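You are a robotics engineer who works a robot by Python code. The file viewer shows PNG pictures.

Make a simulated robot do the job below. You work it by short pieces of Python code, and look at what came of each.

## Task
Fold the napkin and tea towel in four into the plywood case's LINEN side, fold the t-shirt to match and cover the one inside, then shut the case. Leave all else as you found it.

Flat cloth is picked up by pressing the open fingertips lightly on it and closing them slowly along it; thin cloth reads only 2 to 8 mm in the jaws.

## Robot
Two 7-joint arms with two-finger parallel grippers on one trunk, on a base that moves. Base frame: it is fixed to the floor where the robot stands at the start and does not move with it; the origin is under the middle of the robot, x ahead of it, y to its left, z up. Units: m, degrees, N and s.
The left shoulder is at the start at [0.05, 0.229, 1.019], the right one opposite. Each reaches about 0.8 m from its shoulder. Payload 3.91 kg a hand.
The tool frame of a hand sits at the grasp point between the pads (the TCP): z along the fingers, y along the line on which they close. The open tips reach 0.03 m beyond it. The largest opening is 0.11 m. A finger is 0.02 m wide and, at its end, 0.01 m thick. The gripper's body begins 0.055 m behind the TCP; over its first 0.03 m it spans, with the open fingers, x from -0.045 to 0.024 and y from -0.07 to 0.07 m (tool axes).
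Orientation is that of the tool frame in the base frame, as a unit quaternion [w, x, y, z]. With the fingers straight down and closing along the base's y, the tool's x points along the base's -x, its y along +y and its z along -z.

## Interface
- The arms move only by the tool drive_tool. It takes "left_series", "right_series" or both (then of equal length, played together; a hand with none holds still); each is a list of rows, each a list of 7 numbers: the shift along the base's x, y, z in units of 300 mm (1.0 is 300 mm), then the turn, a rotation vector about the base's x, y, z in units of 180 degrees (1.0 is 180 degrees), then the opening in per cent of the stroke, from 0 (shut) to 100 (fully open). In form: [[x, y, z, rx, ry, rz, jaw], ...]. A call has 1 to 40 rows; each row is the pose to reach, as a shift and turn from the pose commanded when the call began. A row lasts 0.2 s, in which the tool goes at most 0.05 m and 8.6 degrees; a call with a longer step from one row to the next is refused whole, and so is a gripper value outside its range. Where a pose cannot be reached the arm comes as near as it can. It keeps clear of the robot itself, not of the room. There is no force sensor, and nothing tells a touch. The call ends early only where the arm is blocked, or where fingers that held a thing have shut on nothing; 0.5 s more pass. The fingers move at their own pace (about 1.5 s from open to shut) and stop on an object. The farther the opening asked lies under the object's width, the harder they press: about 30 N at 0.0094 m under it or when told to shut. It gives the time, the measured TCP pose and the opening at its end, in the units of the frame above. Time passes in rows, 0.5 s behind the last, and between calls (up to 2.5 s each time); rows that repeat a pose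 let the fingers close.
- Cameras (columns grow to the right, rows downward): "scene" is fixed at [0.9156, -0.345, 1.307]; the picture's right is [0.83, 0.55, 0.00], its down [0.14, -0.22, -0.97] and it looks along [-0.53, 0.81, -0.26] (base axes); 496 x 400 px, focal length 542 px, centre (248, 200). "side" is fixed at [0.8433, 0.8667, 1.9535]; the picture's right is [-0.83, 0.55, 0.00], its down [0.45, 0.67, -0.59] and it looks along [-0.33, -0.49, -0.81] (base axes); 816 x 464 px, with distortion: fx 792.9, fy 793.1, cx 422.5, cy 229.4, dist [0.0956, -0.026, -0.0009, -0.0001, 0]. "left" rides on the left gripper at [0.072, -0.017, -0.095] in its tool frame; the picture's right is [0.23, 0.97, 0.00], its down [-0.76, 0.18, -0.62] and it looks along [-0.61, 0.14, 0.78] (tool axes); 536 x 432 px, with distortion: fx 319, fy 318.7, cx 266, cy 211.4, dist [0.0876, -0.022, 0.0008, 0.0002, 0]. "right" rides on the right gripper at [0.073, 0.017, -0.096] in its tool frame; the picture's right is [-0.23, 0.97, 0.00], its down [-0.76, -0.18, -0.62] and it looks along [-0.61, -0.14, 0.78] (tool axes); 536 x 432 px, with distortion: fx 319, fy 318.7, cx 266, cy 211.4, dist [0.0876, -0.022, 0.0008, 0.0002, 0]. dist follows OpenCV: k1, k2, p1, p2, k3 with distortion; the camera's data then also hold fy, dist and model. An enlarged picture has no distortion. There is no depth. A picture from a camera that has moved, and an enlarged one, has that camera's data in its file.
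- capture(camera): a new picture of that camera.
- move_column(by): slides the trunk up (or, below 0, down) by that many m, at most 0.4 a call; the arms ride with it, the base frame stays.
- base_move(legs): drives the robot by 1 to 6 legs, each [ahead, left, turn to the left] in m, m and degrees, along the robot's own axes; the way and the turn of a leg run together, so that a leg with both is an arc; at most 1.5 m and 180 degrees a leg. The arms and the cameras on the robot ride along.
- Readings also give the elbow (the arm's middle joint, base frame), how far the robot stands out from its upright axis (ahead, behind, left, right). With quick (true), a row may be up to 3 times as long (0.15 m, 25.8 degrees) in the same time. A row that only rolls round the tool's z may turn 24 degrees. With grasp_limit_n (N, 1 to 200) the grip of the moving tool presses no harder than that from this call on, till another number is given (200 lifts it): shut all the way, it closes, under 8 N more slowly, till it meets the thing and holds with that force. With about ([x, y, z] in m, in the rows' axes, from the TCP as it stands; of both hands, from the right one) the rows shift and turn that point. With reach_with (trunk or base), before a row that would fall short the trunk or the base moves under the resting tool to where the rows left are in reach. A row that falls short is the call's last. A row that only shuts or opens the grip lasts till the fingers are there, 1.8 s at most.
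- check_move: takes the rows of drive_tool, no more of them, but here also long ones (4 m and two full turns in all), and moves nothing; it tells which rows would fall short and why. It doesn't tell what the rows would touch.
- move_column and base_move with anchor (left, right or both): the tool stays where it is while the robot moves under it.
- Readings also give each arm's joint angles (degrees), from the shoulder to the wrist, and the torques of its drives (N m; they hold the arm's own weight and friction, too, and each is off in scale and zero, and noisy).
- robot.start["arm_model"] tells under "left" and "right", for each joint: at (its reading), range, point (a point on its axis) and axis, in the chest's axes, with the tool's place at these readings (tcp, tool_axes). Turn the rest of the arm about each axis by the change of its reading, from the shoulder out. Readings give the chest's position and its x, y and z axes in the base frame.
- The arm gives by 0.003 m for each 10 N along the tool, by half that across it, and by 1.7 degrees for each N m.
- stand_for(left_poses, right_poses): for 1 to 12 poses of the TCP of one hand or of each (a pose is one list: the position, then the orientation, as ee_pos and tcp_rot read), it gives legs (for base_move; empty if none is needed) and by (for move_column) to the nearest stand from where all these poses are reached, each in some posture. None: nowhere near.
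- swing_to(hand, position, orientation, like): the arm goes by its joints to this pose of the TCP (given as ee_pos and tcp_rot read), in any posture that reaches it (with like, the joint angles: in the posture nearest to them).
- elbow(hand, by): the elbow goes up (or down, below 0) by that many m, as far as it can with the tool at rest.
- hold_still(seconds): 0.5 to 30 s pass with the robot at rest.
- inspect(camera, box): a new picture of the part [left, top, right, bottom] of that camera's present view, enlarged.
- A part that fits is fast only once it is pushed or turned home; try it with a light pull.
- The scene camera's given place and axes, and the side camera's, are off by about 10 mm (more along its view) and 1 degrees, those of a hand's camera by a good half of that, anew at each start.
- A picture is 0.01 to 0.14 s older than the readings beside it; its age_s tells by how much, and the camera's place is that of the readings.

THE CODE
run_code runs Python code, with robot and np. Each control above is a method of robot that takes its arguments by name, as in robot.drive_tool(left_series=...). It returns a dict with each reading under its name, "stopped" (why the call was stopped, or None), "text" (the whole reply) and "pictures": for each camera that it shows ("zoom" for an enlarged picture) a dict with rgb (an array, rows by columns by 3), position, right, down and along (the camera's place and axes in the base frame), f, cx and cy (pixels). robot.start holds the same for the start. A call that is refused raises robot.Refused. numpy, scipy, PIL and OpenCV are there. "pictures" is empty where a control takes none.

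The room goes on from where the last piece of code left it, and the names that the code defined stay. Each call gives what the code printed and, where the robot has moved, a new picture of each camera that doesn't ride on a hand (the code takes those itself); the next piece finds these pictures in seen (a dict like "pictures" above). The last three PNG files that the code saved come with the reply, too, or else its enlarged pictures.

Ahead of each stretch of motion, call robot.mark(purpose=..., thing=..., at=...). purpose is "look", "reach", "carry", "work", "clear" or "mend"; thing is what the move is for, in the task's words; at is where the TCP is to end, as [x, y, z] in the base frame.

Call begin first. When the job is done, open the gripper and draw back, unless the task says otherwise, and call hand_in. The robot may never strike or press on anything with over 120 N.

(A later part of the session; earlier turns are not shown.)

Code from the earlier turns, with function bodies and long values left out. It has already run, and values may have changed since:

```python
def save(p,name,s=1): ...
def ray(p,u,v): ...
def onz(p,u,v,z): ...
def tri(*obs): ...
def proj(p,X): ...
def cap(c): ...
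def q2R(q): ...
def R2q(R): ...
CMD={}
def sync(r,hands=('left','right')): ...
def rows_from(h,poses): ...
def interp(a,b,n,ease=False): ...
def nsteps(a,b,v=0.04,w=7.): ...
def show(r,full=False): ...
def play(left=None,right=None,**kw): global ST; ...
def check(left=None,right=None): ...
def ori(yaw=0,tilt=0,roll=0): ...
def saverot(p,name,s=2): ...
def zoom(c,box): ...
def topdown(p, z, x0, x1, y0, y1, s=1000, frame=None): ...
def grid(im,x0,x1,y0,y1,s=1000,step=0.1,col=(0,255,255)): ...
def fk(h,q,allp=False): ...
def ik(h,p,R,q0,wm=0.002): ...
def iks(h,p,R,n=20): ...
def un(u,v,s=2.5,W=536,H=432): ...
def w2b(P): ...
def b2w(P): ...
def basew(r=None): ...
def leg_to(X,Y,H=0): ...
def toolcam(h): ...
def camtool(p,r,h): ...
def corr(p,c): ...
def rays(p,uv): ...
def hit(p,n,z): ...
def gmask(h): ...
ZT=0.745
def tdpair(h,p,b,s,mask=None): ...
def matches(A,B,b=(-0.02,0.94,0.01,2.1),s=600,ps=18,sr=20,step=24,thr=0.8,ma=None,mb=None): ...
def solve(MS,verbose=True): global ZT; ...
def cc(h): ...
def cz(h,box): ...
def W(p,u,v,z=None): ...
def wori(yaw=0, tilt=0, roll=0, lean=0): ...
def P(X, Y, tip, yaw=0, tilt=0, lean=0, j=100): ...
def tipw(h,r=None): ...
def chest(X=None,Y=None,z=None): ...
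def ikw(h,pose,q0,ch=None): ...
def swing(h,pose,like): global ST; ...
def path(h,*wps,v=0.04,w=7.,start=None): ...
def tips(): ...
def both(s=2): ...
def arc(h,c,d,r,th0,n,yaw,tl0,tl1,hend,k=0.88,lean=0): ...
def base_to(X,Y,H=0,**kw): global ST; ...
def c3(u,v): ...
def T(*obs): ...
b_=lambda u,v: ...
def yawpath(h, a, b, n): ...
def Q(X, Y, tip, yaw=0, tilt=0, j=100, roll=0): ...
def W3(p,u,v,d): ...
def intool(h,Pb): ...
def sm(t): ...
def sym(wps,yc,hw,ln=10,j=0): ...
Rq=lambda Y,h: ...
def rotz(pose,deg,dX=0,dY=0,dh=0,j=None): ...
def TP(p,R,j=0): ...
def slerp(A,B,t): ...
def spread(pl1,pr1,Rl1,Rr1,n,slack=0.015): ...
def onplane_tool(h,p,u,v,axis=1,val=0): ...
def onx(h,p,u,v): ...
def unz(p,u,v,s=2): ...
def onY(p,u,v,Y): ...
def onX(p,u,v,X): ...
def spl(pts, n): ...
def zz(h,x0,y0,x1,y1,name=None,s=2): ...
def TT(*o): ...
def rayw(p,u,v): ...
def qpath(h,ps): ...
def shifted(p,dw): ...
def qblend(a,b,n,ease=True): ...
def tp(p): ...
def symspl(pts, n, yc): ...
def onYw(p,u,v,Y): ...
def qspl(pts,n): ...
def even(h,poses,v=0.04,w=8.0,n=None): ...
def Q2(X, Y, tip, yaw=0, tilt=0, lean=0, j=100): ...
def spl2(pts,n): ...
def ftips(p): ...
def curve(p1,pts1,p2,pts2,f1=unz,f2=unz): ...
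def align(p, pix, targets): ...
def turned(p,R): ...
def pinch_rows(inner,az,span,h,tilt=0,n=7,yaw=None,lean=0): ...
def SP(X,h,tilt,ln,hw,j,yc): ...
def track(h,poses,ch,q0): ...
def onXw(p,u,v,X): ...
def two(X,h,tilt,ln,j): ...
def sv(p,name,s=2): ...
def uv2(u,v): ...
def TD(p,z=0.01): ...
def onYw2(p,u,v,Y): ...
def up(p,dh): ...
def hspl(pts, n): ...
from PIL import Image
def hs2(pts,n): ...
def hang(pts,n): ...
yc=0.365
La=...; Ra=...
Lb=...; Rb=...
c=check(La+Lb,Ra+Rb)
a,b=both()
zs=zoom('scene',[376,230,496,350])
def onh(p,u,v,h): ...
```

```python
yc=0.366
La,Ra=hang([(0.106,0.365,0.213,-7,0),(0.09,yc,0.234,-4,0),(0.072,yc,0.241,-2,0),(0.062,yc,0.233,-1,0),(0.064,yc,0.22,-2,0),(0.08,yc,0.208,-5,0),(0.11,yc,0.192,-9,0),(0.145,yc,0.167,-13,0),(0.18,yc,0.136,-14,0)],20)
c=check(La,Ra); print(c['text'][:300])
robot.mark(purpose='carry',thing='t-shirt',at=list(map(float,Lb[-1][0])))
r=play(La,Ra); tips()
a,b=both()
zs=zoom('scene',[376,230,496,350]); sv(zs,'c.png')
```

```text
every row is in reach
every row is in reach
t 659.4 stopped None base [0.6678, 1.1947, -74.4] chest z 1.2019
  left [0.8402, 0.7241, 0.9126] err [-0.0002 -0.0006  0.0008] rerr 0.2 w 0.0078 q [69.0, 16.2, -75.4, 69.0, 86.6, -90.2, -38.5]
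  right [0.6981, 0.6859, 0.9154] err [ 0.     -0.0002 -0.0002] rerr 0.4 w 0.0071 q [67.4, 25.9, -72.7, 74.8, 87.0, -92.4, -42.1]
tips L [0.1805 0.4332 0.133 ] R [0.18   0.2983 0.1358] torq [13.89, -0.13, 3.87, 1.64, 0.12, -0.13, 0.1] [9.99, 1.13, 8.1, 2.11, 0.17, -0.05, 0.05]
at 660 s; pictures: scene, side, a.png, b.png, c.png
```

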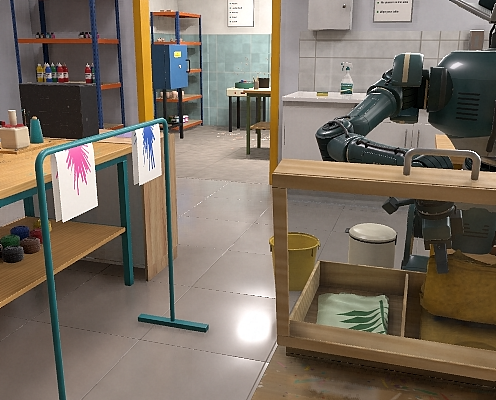

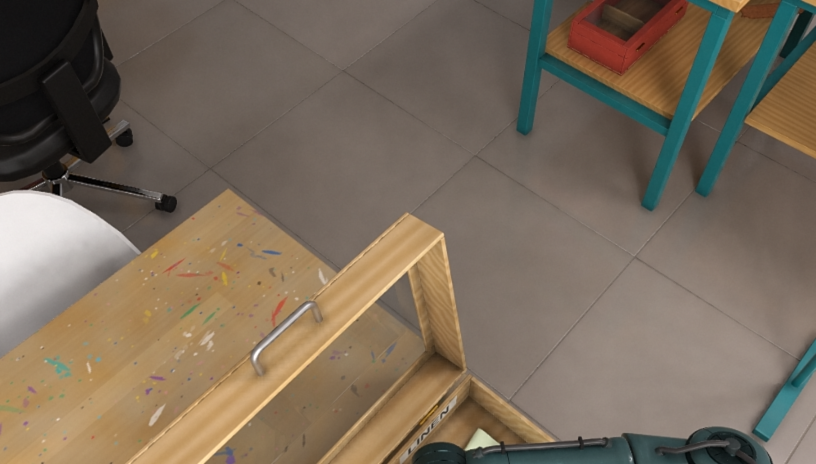

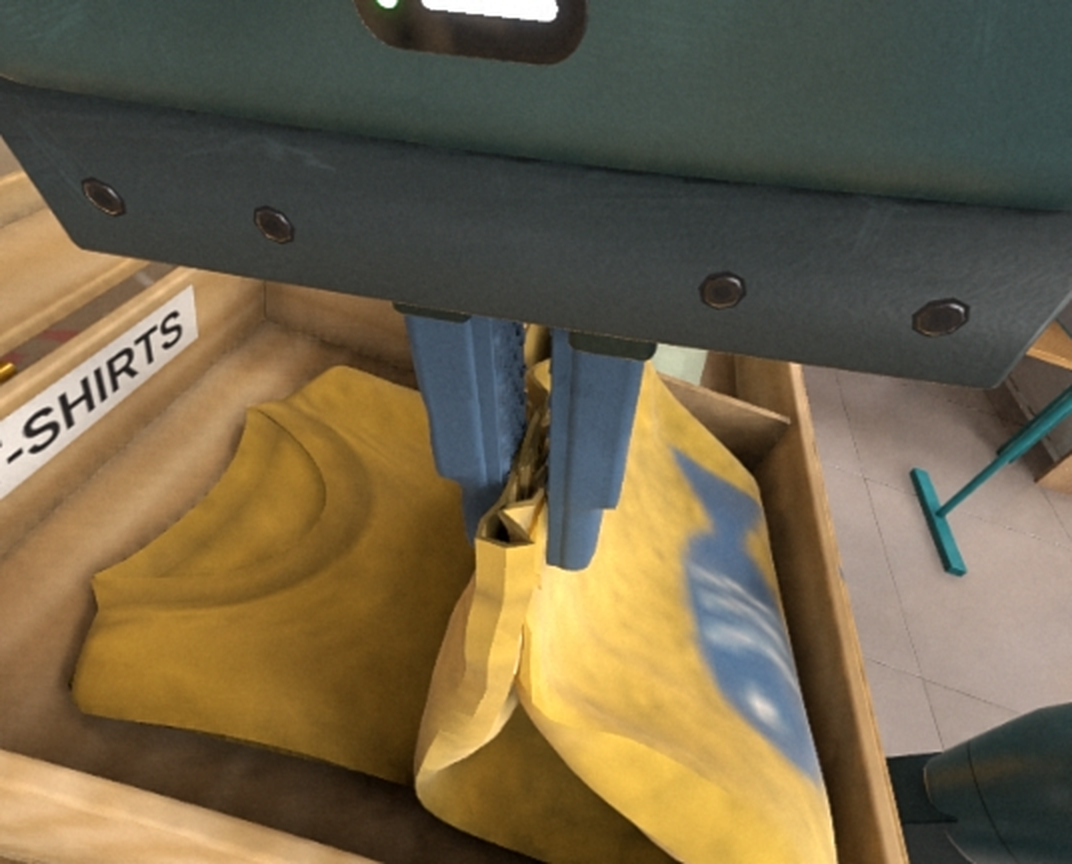

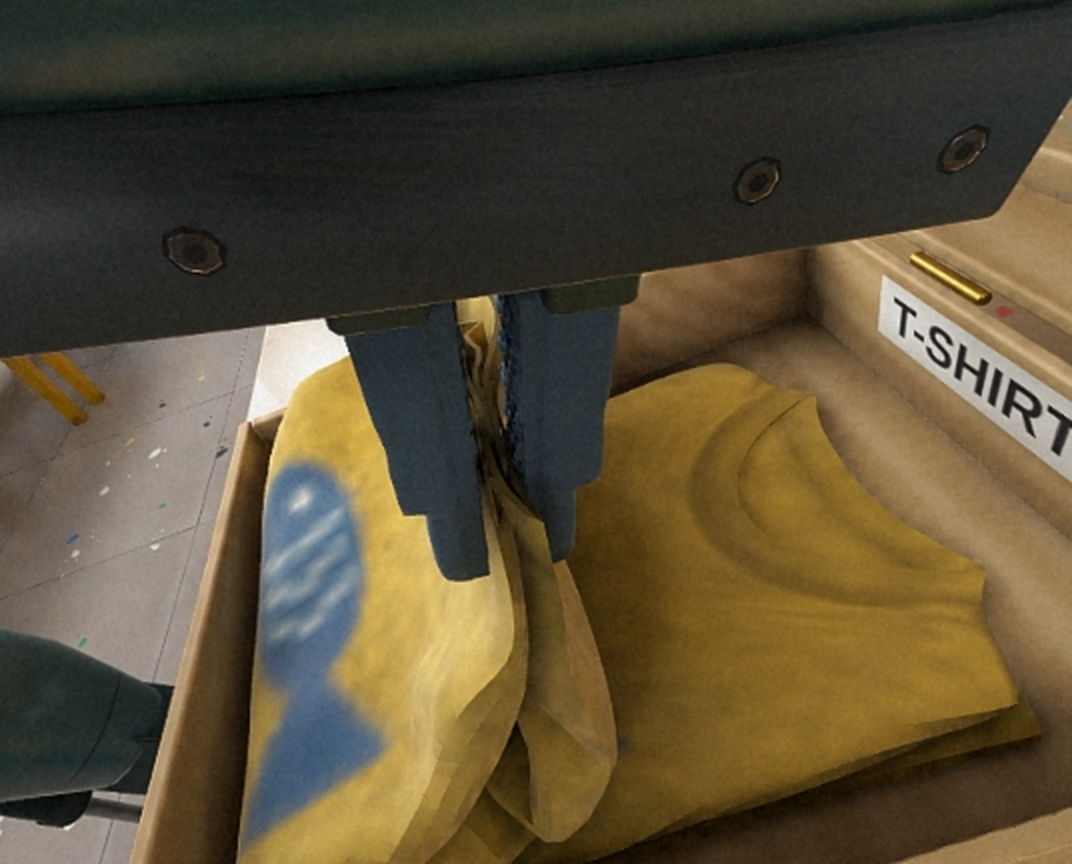

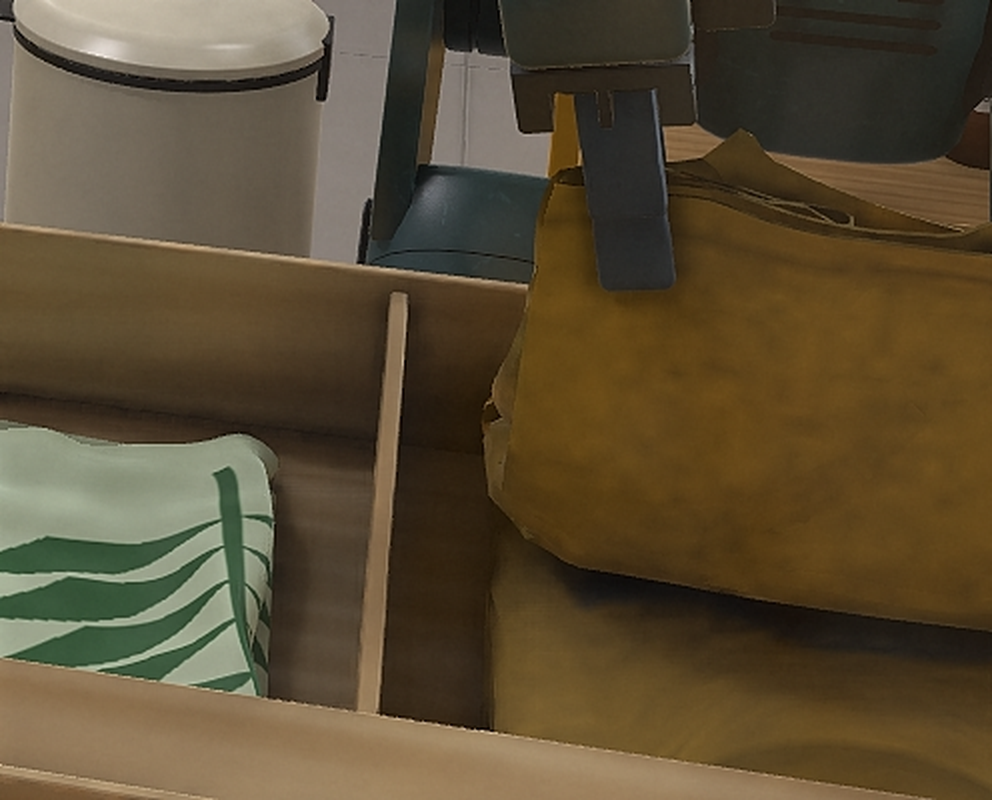

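```python
for p in [(835,860),(800,680),(760,495),(415,775),(440,820),(560,860)]: print('L',p,[onh(a,*unz(a,*p),h) for h in (0.03,0.05,0.07)])
for p in [(240,860),(258,620),(275,440),(310,380),(550,840),(615,760)]: print('R',p,[onh(b,*unz(b,*p),h) for h in (0.03,0.05,0.07)])
print('eye',TT((a,765,710),(b,301,497)),'tail',TT((a,673,450),(b,387,747)),TT((a,760,508),(b,245,845)))
print('sample',TT((a,75,700),(b,735,367)),TT((a,93,577),(b,812,395)),TT((a,246,411),(b,984,570)),TT((a,338,366),(b,1018,703)))
```

```text
L (835, 860) [array([0.0409, 0.4342, 0.03  ]), array([0.0543, 0.4435, 0.05  ]), array([0.0677, 0.4529, 0.07  ])]
L (800, 680) [array([0.0463, 0.3701, 0.03  ]), array([0.0592, 0.3852, 0.05  ]), array([0.0721, 0.4004, 0.07  ])]
L (760, 495) [array([0.0588, 0.2637, 0.03  ]), array([0.0705, 0.2884, 0.05  ]), array([0.0823, 0.3132, 0.07  ])]
L (415, 775) [array([0.1846, 0.4568, 0.03  ]), array([0.185 , 0.4641, 0.05  ]), array([0.1853, 0.4714, 0.07  ])]
L (440, 820) [array([0.1728, 0.4659, 0.03  ]), array([0.1742, 0.4724, 0.05  ]), array([0.1757, 0.4789, 0.07  ])]
L (560, 860) [array([0.134 , 0.4646, 0.03  ]), array([0.139 , 0.4712, 0.05  ]), array([0.144 , 0.4778, 0.07  ])]
R (240, 860) [array([0.0526, 0.3004, 0.03  ]), array([0.0666, 0.2907, 0.05  ]), array([0.0806, 0.2811, 0.07  ])]
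R (258, 620) [array([0.0439, 0.3983, 0.03  ]), array([0.0587, 0.3794, 0.05  ]), array([0.0735, 0.3605, 0.07  ])]
R (275, 440) [array([0.036 , 0.5352, 0.03  ]), array([0.0515, 0.5033, 0.05  ]), array([0.0671, 0.4715, 0.07  ])]
R (310, 380) [array([0.0552, 0.5907, 0.03  ]), array([0.0689, 0.5536, 0.05  ]), array([0.0827, 0.5165, 0.07  ])]
R (550, 840) [array([0.1554, 0.2729, 0.03  ]), array([0.1597, 0.2659, 0.05  ]), array([0.164 , 0.2588, 0.07  ])]
R (615, 760) [array([0.1808, 0.2875, 0.03  ]), array([0.1827, 0.2791, 0.05  ]), array([0.1846, 0.2707, 0.07  ])]
eye (array([0.0866, 0.4177, 0.072 ]), np.float64(0.0002)) tail (array([0.1216, 0.2982, 0.0654]), np.float64(0.0011)) (array([0.0682, 0.2949, 0.0484]), np.float64(0.0015))
sample (array([0.2976, 0.462 , 0.0144]), np.float64(0.0041)) (array([0.3204, 0.4234, 0.0139]), np.float64(0.0021)) (array([0.3256, 0.3174, 0.0078]), np.float64(0.0006)) (array([0.2997, 0.2718, 0.0168]), np.float64(0.0001))
at 660 s; pictures: none, as the robot has not moved
```

```python
yc=0.3655
Lb,Rb=hang([(0.18,0.366,0.136,-14,0),(0.22,yc,0.099,-12,0),(0.25,yc,0.068,-9,0),(0.269,yc,0.049,-7,0)],9)
c=check(Lb,Rb); print(c['text'][:600])
if c['text'].count('every row')==2:
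    robot.mark(purpose='carry',thing='t-shirt',at=list(map(float,Lb[-1][0])))
    r=play(Lb,Rb); tips()
    a,b=both()
    zs=zoom('scene',[376,230,496,350]); sv(zs,'c.png')
```

```text
every row is in reach
every row is in reach
at 660 s; pictures: scene, side
```

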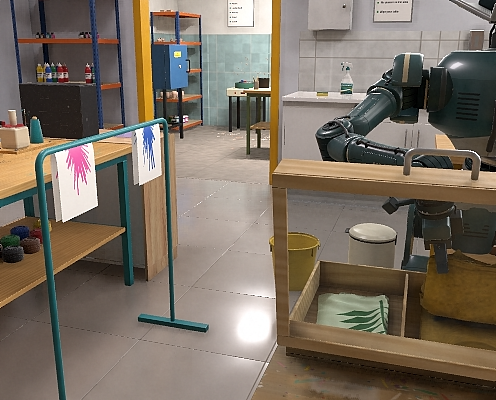

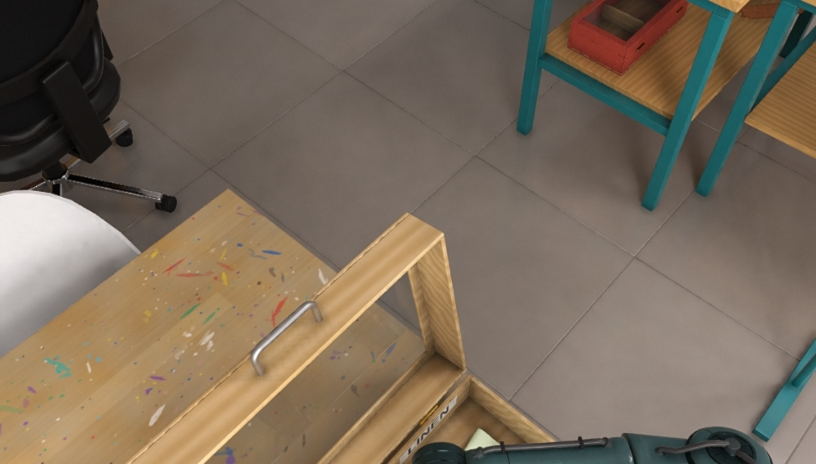

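```python
robot.mark(purpose='carry',thing='t-shirt',at=list(map(float,Lb[-1][0])))
r=play(Lb,Rb); tips()
a,b=both()
zs=zoom('scene',[376,230,496,350]); sv(zs,'c.png')
```

```text
t 661.8 stopped None base [0.6678, 1.1947, -74.4] chest z 1.202
  left [0.8616, 0.6421, 0.828] err [-0.0007 -0.      0.0025] rerr 0.3 w 0.008 q [68.3, -3.5, -75.6, 22.8, 81.5, -77.7, -66.5]
  right [0.7199, 0.6041, 0.8294] err [-0.0001  0.0006  0.0001] rerr 0.1 w 0.0071 q [65.9, 10.0, -73.6, 38.1, 80.2, -79.6, -64.7]
tips L [0.2687 0.4323 0.0477] R [0.2683 0.298  0.0491] torq [14.76, -0.54, 0.53, 1.29, -0.37, 0.41, 0.05] [11.63, 0.04, 5.02, 1.66, -0.09, 0.16, 0.06]
at 662 s; pictures: scene, side, a.png, b.png, c.png
```

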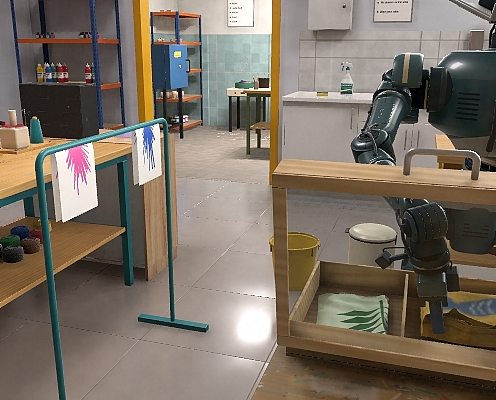

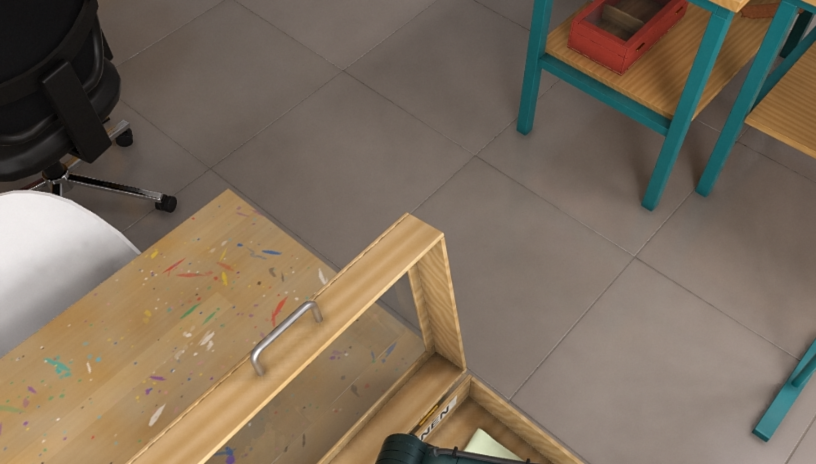

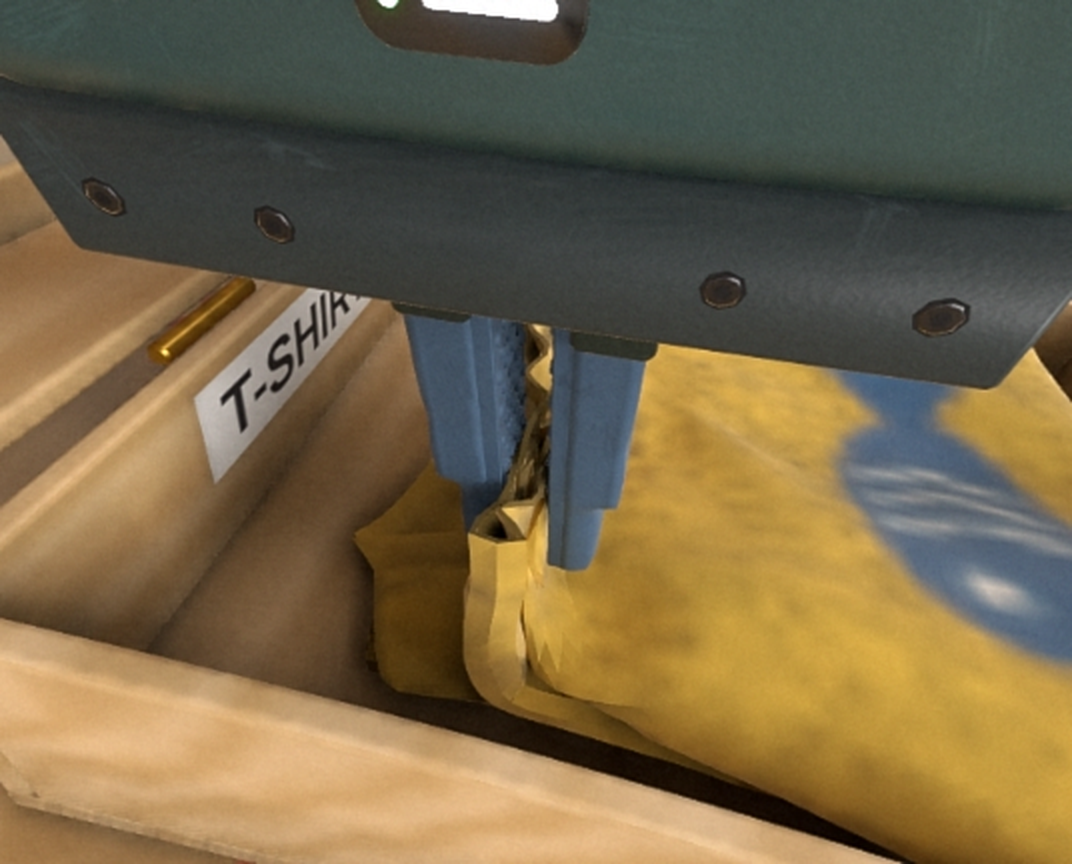

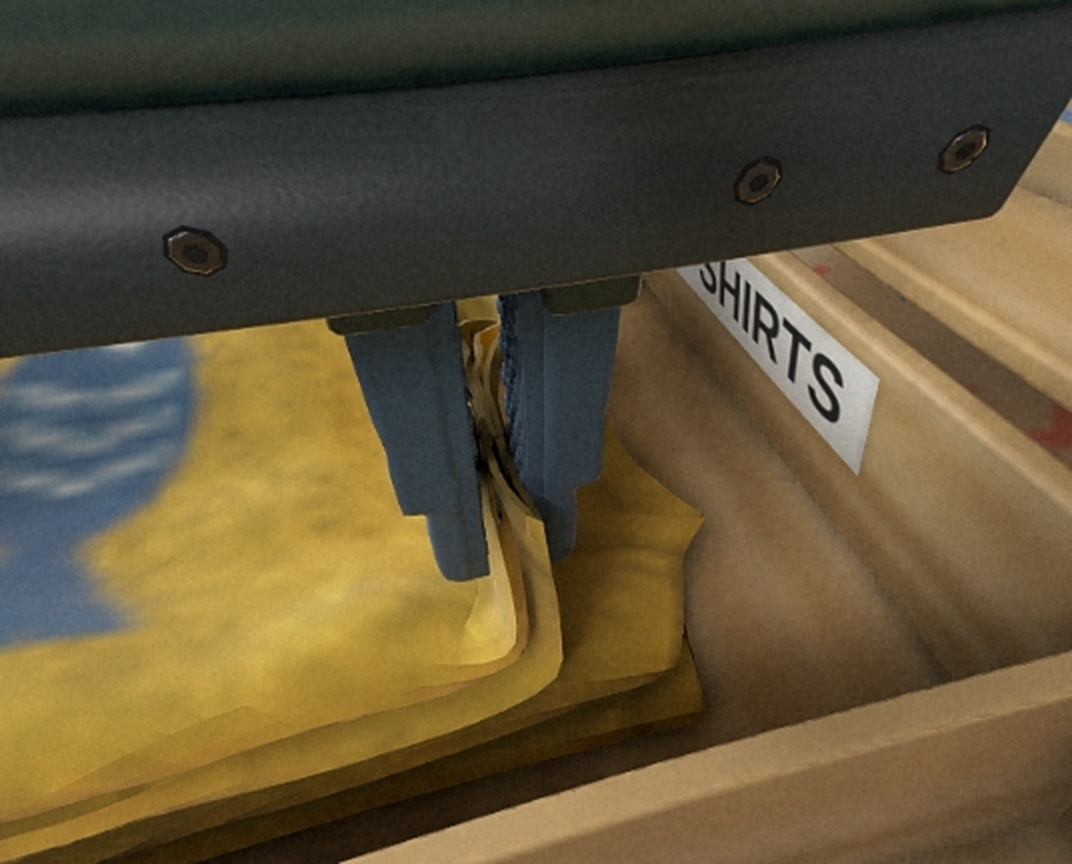

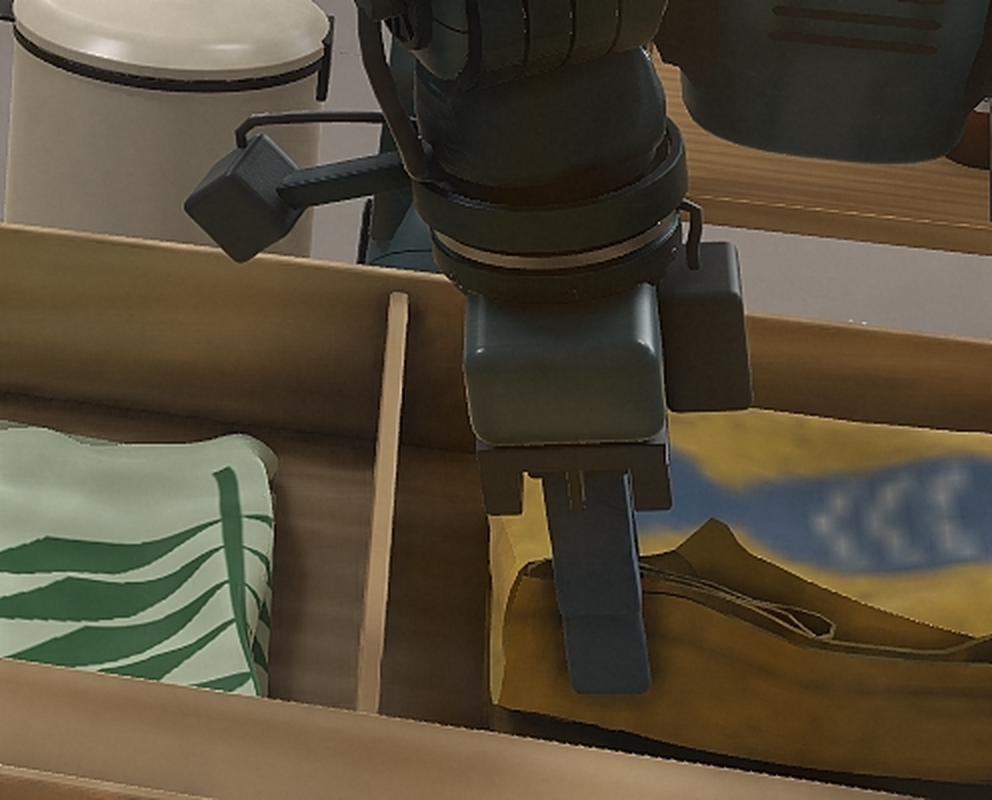

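```python
print('eye',[onh(a,*unz(a,998,592),h) for h in (0.04,0.045,0.05,0.055)])
print('tail',[onh(b,*unz(b,133,627),h) for h in (0.035,0.04,0.045,0.05)])
print('R bend',[onh(b,*unz(b,555,680),h) for h in (0.025,0.03,0.035)])
print('L bend',[onh(a,*unz(a,480,700),h) for h in (0.02,0.025,0.03)])
print('R edge',[onh(b,*unz(b,10,850),h) for h in (0.025,0.03,0.035)])
print('scene top edge',[onh(zs,*uv2(*p),0.05+0.021) for p in [(760,410),(990,437)]])
print('scene tail',[onh(zs,*uv2(*p),h+0.021) for p in [(680,452),(900,572)] for h in (0.04,0.05)])
print('sample corner R',[onh(b,*unz(b,680,668),h) for h in (0.012,0.017,0.022)])
```

```text
eye [array([0.1452, 0.4026, 0.04  ]), array([0.1499, 0.4079, 0.045 ]), array([0.1546, 0.4133, 0.05  ]), array([0.1593, 0.4186, 0.055 ])]
tail [array([0.1761, 0.3133, 0.035 ]), array([0.1802, 0.3086, 0.04  ]), array([0.1843, 0.3038, 0.045 ]), array([0.1885, 0.299 , 0.05  ])]
R bend [array([0.2722, 0.273 , 0.025 ]), array([0.2723, 0.2702, 0.03  ]), array([0.2724, 0.2673, 0.035 ])]
L bend [array([0.2694, 0.4643, 0.02  ]), array([0.2692, 0.4668, 0.025 ]), array([0.269 , 0.4693, 0.03  ])]
R edge [array([0.1586, 0.2732, 0.025 ]), array([0.163 , 0.2703, 0.03  ]), array([0.1675, 0.2674, 0.035 ])]
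scene top edge [array([0.095 , 0.3283, 0.071 ]), array([0.0938, 0.3954, 0.071 ])]
scene tail [array([0.1128, 0.3049, 0.061 ]), array([0.1355, 0.3034, 0.071 ]), array([0.1786, 0.364 , 0.061 ]), array([0.2001, 0.3614, 0.071 ])]
sample corner R [array([0.3011, 0.2747, 0.012 ]), array([0.3002, 0.272 , 0.017 ]), array([0.2993, 0.2693, 0.022 ])]
at 662 s; pictures: none, as the robot has not moved
```

```python
L0=[[CMD['left'][0],CMD['left'][1],21]]; R0=[[CMD['right'][0],CMD['right'][1],21]]
Lr,Rr=hang([(0.269,yc,0.049,-7,21),(0.29,yc,0.048,5,21),(0.308,yc,0.051,14,21),(0.313,yc,0.07,18,21),(0.295,yc,0.12,18,24),(0.26,yc,0.165,14,28)],13)
c=check(L0+Lr,R0+Rr)
robot.mark(purpose='clear',thing='t-shirt',at=list(map(float,Lr[-1][0])))
if 'every row' in c['text']:
    r=play(L0+Lr,R0+Rr); tips()
    a,b=both()
    zs=zoom('scene',[376,230,496,350]); sv(zs,'c.png')
```

```text
every row is in reach
t 666.3 stopped None base [0.6678, 1.1947, -74.4] chest z 1.2013
  left [0.8576, 0.6607, 0.9407] err [ 0.0004 -0.0004 -0.0001] rerr 0.4 w 0.0309 q [74.1, 20.8, -80.7, 79.2, 69.4, -72.7, -33.6]
  right [0.7143, 0.6225, 0.9447] err [-0.0006  0.0001  0.0001] rerr 0.2 w 0.0304 q [71.1, 30.5, -75.7, 84.5, 70.0, -74.9, -39.3]
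tips L [0.2607 0.4333 0.1611] R [0.2598 0.2974 0.165 ] torq [13.5, -1.2, 4.57, 0.93, -0.22, 0.3, 0.0] [10.19, -0.04, 9.13, 1.62, -0.09, 0.42, 0.05]
at 666 s; pictures: scene, side, a.png, b.png, c.png
```

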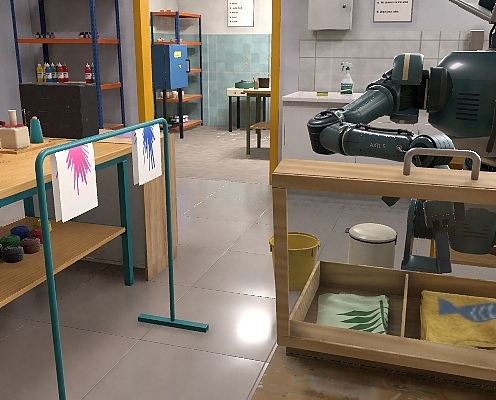

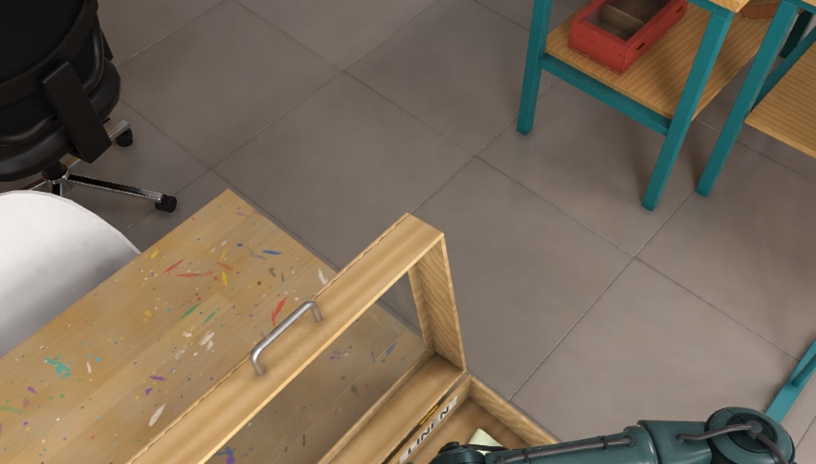

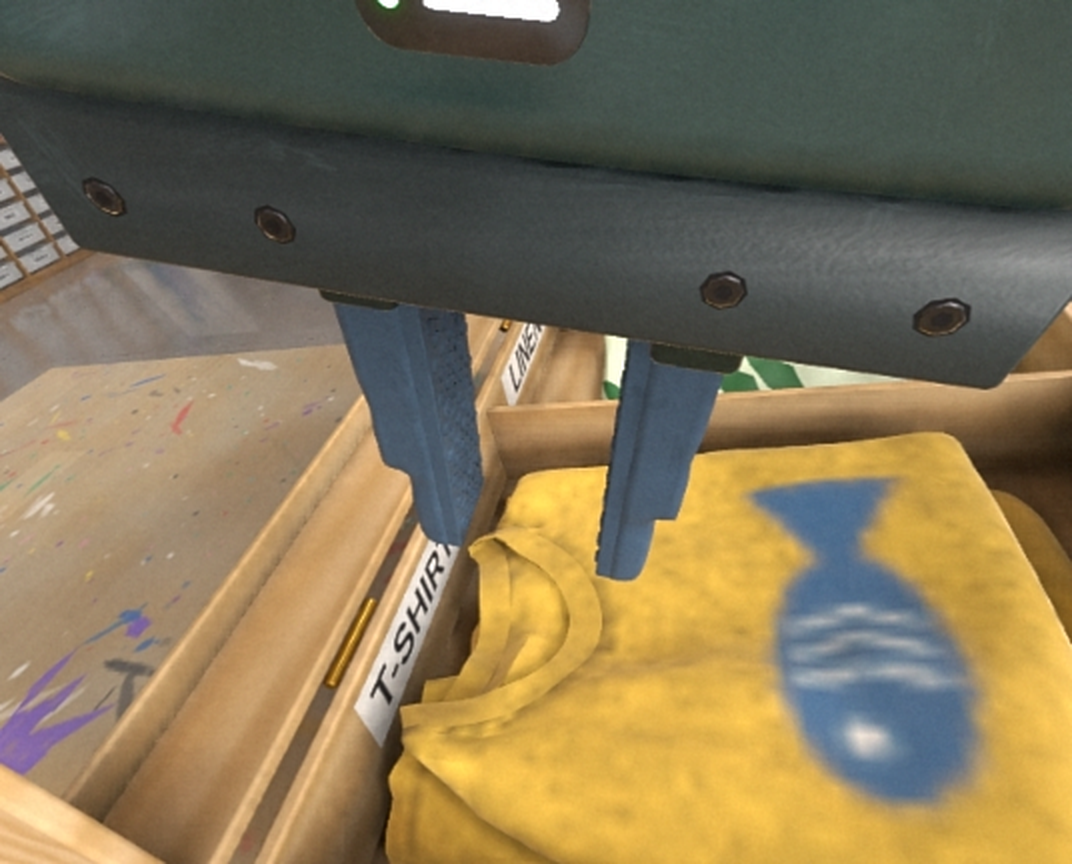

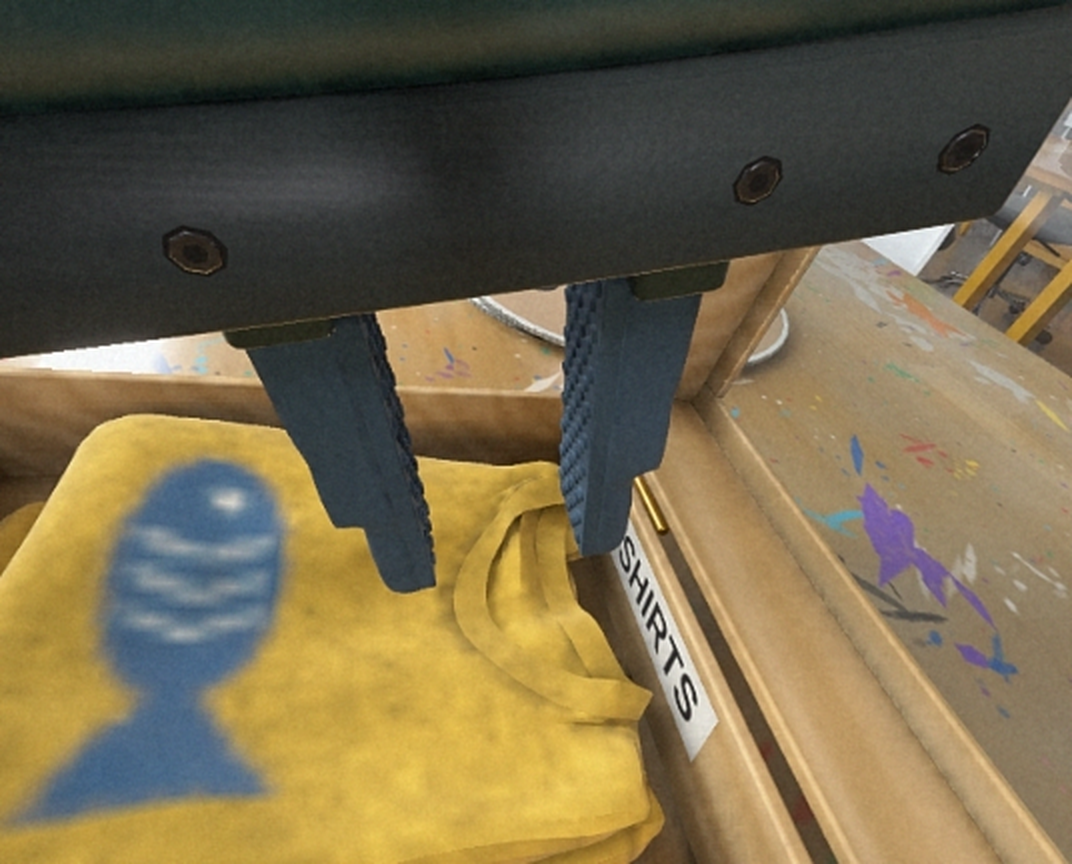

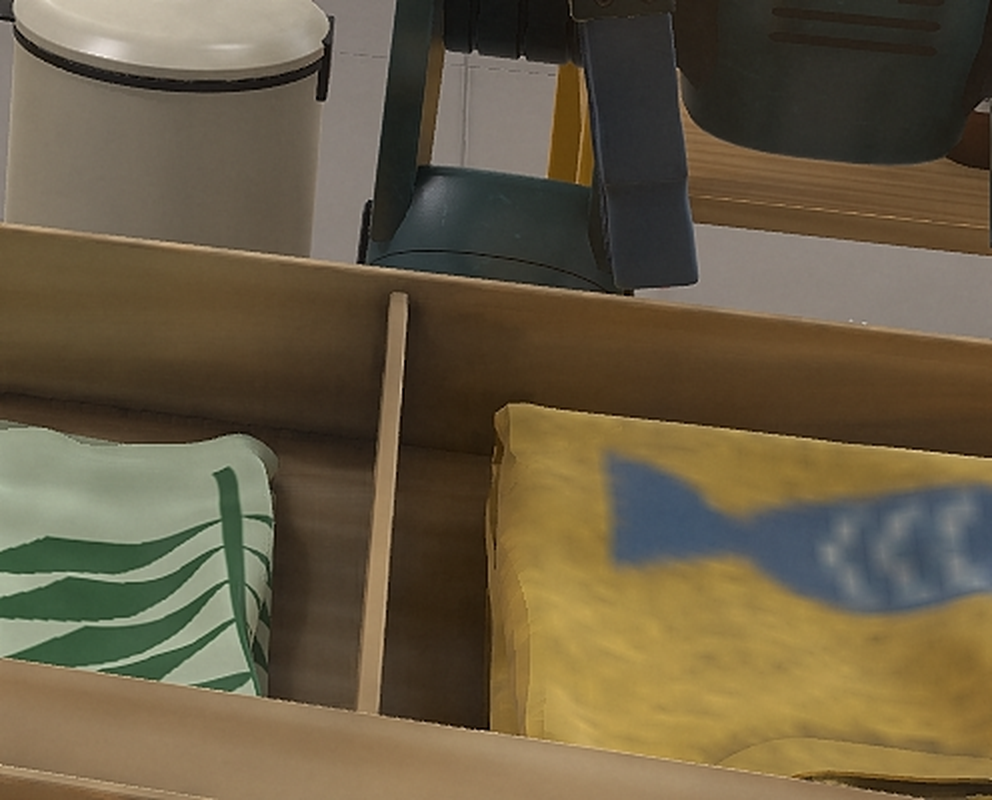

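```python
A4,B4=a,b
print('eye',TT((a,866,740),(b,228,498)))
print('tail far',TT((a,748,494),(b,272,793)),'tail near',TT((a,903,478),(b,8,823)))
print('neck R',TT((a,470,549),(b,652,692)),'neck L',TT((a,402,708),(b,571,506)))
print('collar bottom',TT((a,601,615),(b,455,598)))
print('fold edge L cam',[[onh(a,*unz(a,*p),h)[:2] for h in (0.04,0.05)] for p in [(950,436),(990,490),(1070,640)]])
print('fold edge R cam',[[onh(b,*unz(b,*p),h)[:2] for h in (0.04,0.05)] for p in [(95,430),(45,503),(2,572)]])
print('sample edge',[onh(a,*unz(a,*p),0.018)[:2] for p in [(1003,492),(1030,505),(1070,560)]],[onh(b,*unz(b,*p),0.018)[:2] for p in [(35,503),(2,520)]])
print('far R corner',[onh(b,*unz(b,*p),h)[:2] for p,h in [((648,815),0.033),((662,822),0.025)]],[onh(a,*unz(a,*p),0.033)[:2] for p in [(525,475)]])
print('far L corner',[onh(a,*unz(a,*p),0.028)[:2] for p in [(390,775),(386,850)]],[onh(b,*unz(b,*p),0.03)[:2] for p in [(555,465)]])
im=topdown(a,ZT+0.04,0.0,0.42,0.2,0.54,2000,frame=w2b); im2=topdown(b,ZT+0.04,0.0,0.42,0.2,0.54,2000,frame=w2b)
print(type(im)); 
Image.fromarray(np.hstack([np.array(im),np.array(im2)])).save('c.png')
```

```text
eye (array([0.1789, 0.4214, 0.0607]), np.float64(0.0003))
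tail far (array([0.209 , 0.3014, 0.05  ]), np.float64(0.0005)) tail near (array([0.1467, 0.2998, 0.0587]), np.float64(0.0003))
neck R (array([0.3494, 0.3286, 0.0355]), np.float64(0.0013)) neck L (array([0.3381, 0.4251, 0.0511]), np.float64(0.0014))
collar bottom (array([0.2708, 0.373 , 0.0463]), np.float64(0.0009))
fold edge L cam [[array([0.116 , 0.2474]), array([0.1202, 0.2601])], [array([0.1098, 0.2866]), array([0.1143, 0.2976])], [array([0.107 , 0.3637]), array([0.1116, 0.3713])]]
fold edge R cam [[array([0.1086, 0.4939]), array([0.1139, 0.4809])], [array([0.1049, 0.4418]), array([0.1104, 0.431 ])], [array([0.1037, 0.4036]), array([0.1092, 0.3945])]]
sample edge [array([0.0953, 0.2638]), array([0.0875, 0.2726]), array([0.0836, 0.306 ])] [array([0.0892, 0.4654]), array([0.0809, 0.4545])]
far R corner [array([0.3333, 0.2854]), array([0.3414, 0.2855])] [array([0.3336, 0.2677])]
far L corner [array([0.3467, 0.4394]), array([0.337 , 0.4637])] [array([0.3461, 0.4824])]
<class 'numpy.ndarray'>
at 666 s; pictures: c.png
```

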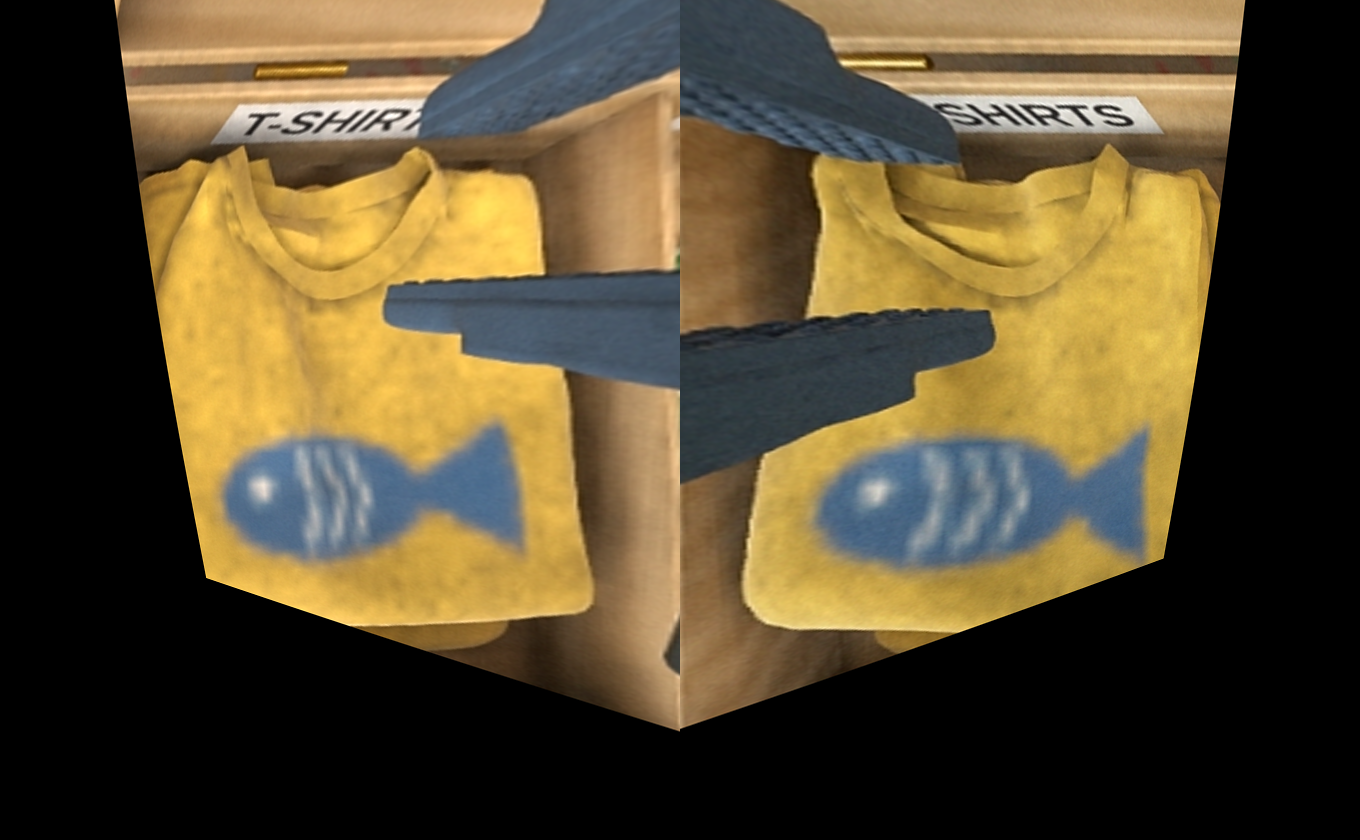

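```python
HW=0.062; yc=0.367
def farp(Xf,hf,w,t,j=None):
    n=np.array([np.cos(np.radians(t)),np.sin(np.radians(t))]); C=np.array([Xf,hf])-n*w/2
    return (C[0],yc,C[1],t,w/0.0011 if j is None else j)
L=spl([(0.26,0.433,0.1612,-90,14,-12,28),(0.17,0.431,0.14,-90,17,-12,34),(0.118,0.429,0.105,-90,20,-12,38),(0.1113,0.429,0.0762,-90,20,-12,38)],8)
R=spl([(0.26,0.298,0.165,90,14,12,28),(0.17,0.302,0.144,90,17,12,34),(0.118,0.305,0.109,90,20,12,38),(0.1113,0.305,0.08,90,20,12,38)],8)
c=check(L,R)
if 'every row' in c['text']:
    robot.mark(purpose='mend',thing='t-shirt',at=list(map(float,P(0.127,0.429,0.033,-90,20,-12)[0])))
    r=play(L,R); tips()
    a,b=both()
    zs=zoom('scene',[376,230,496,350]); sv(zs,'c.png')
```

```text
every row is in reach
t 668.4 stopped None base [0.6678, 1.1947, -74.4] chest z 1.201
  left [0.8132, 0.806, 0.8545] err [-0.0004 -0.0004 -0.0004] rerr 0.5 w 0.041 q [61.1, 30.5, -91.2, 111.7, 42.2, -70.7, -5.1]
  right [0.6814, 0.771, 0.8588] err [-0.0005  0.0004  0.0001] rerr 0.3 w 0.0415 q [56.0, 42.4, -84.9, 117.5, 42.8, -69.3, -13.2]
tips L [0.1115 0.4286 0.0757] R [0.1107 0.3046 0.08  ] torq [9.73, -0.72, 4.15, 2.57, -0.43, 0.06, 0.05] [7.36, 1.91, 8.38, 3.23, -0.22, 0.2, 0.03]
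at 668 s; pictures: scene, side, a.png, b.png, c.png
```

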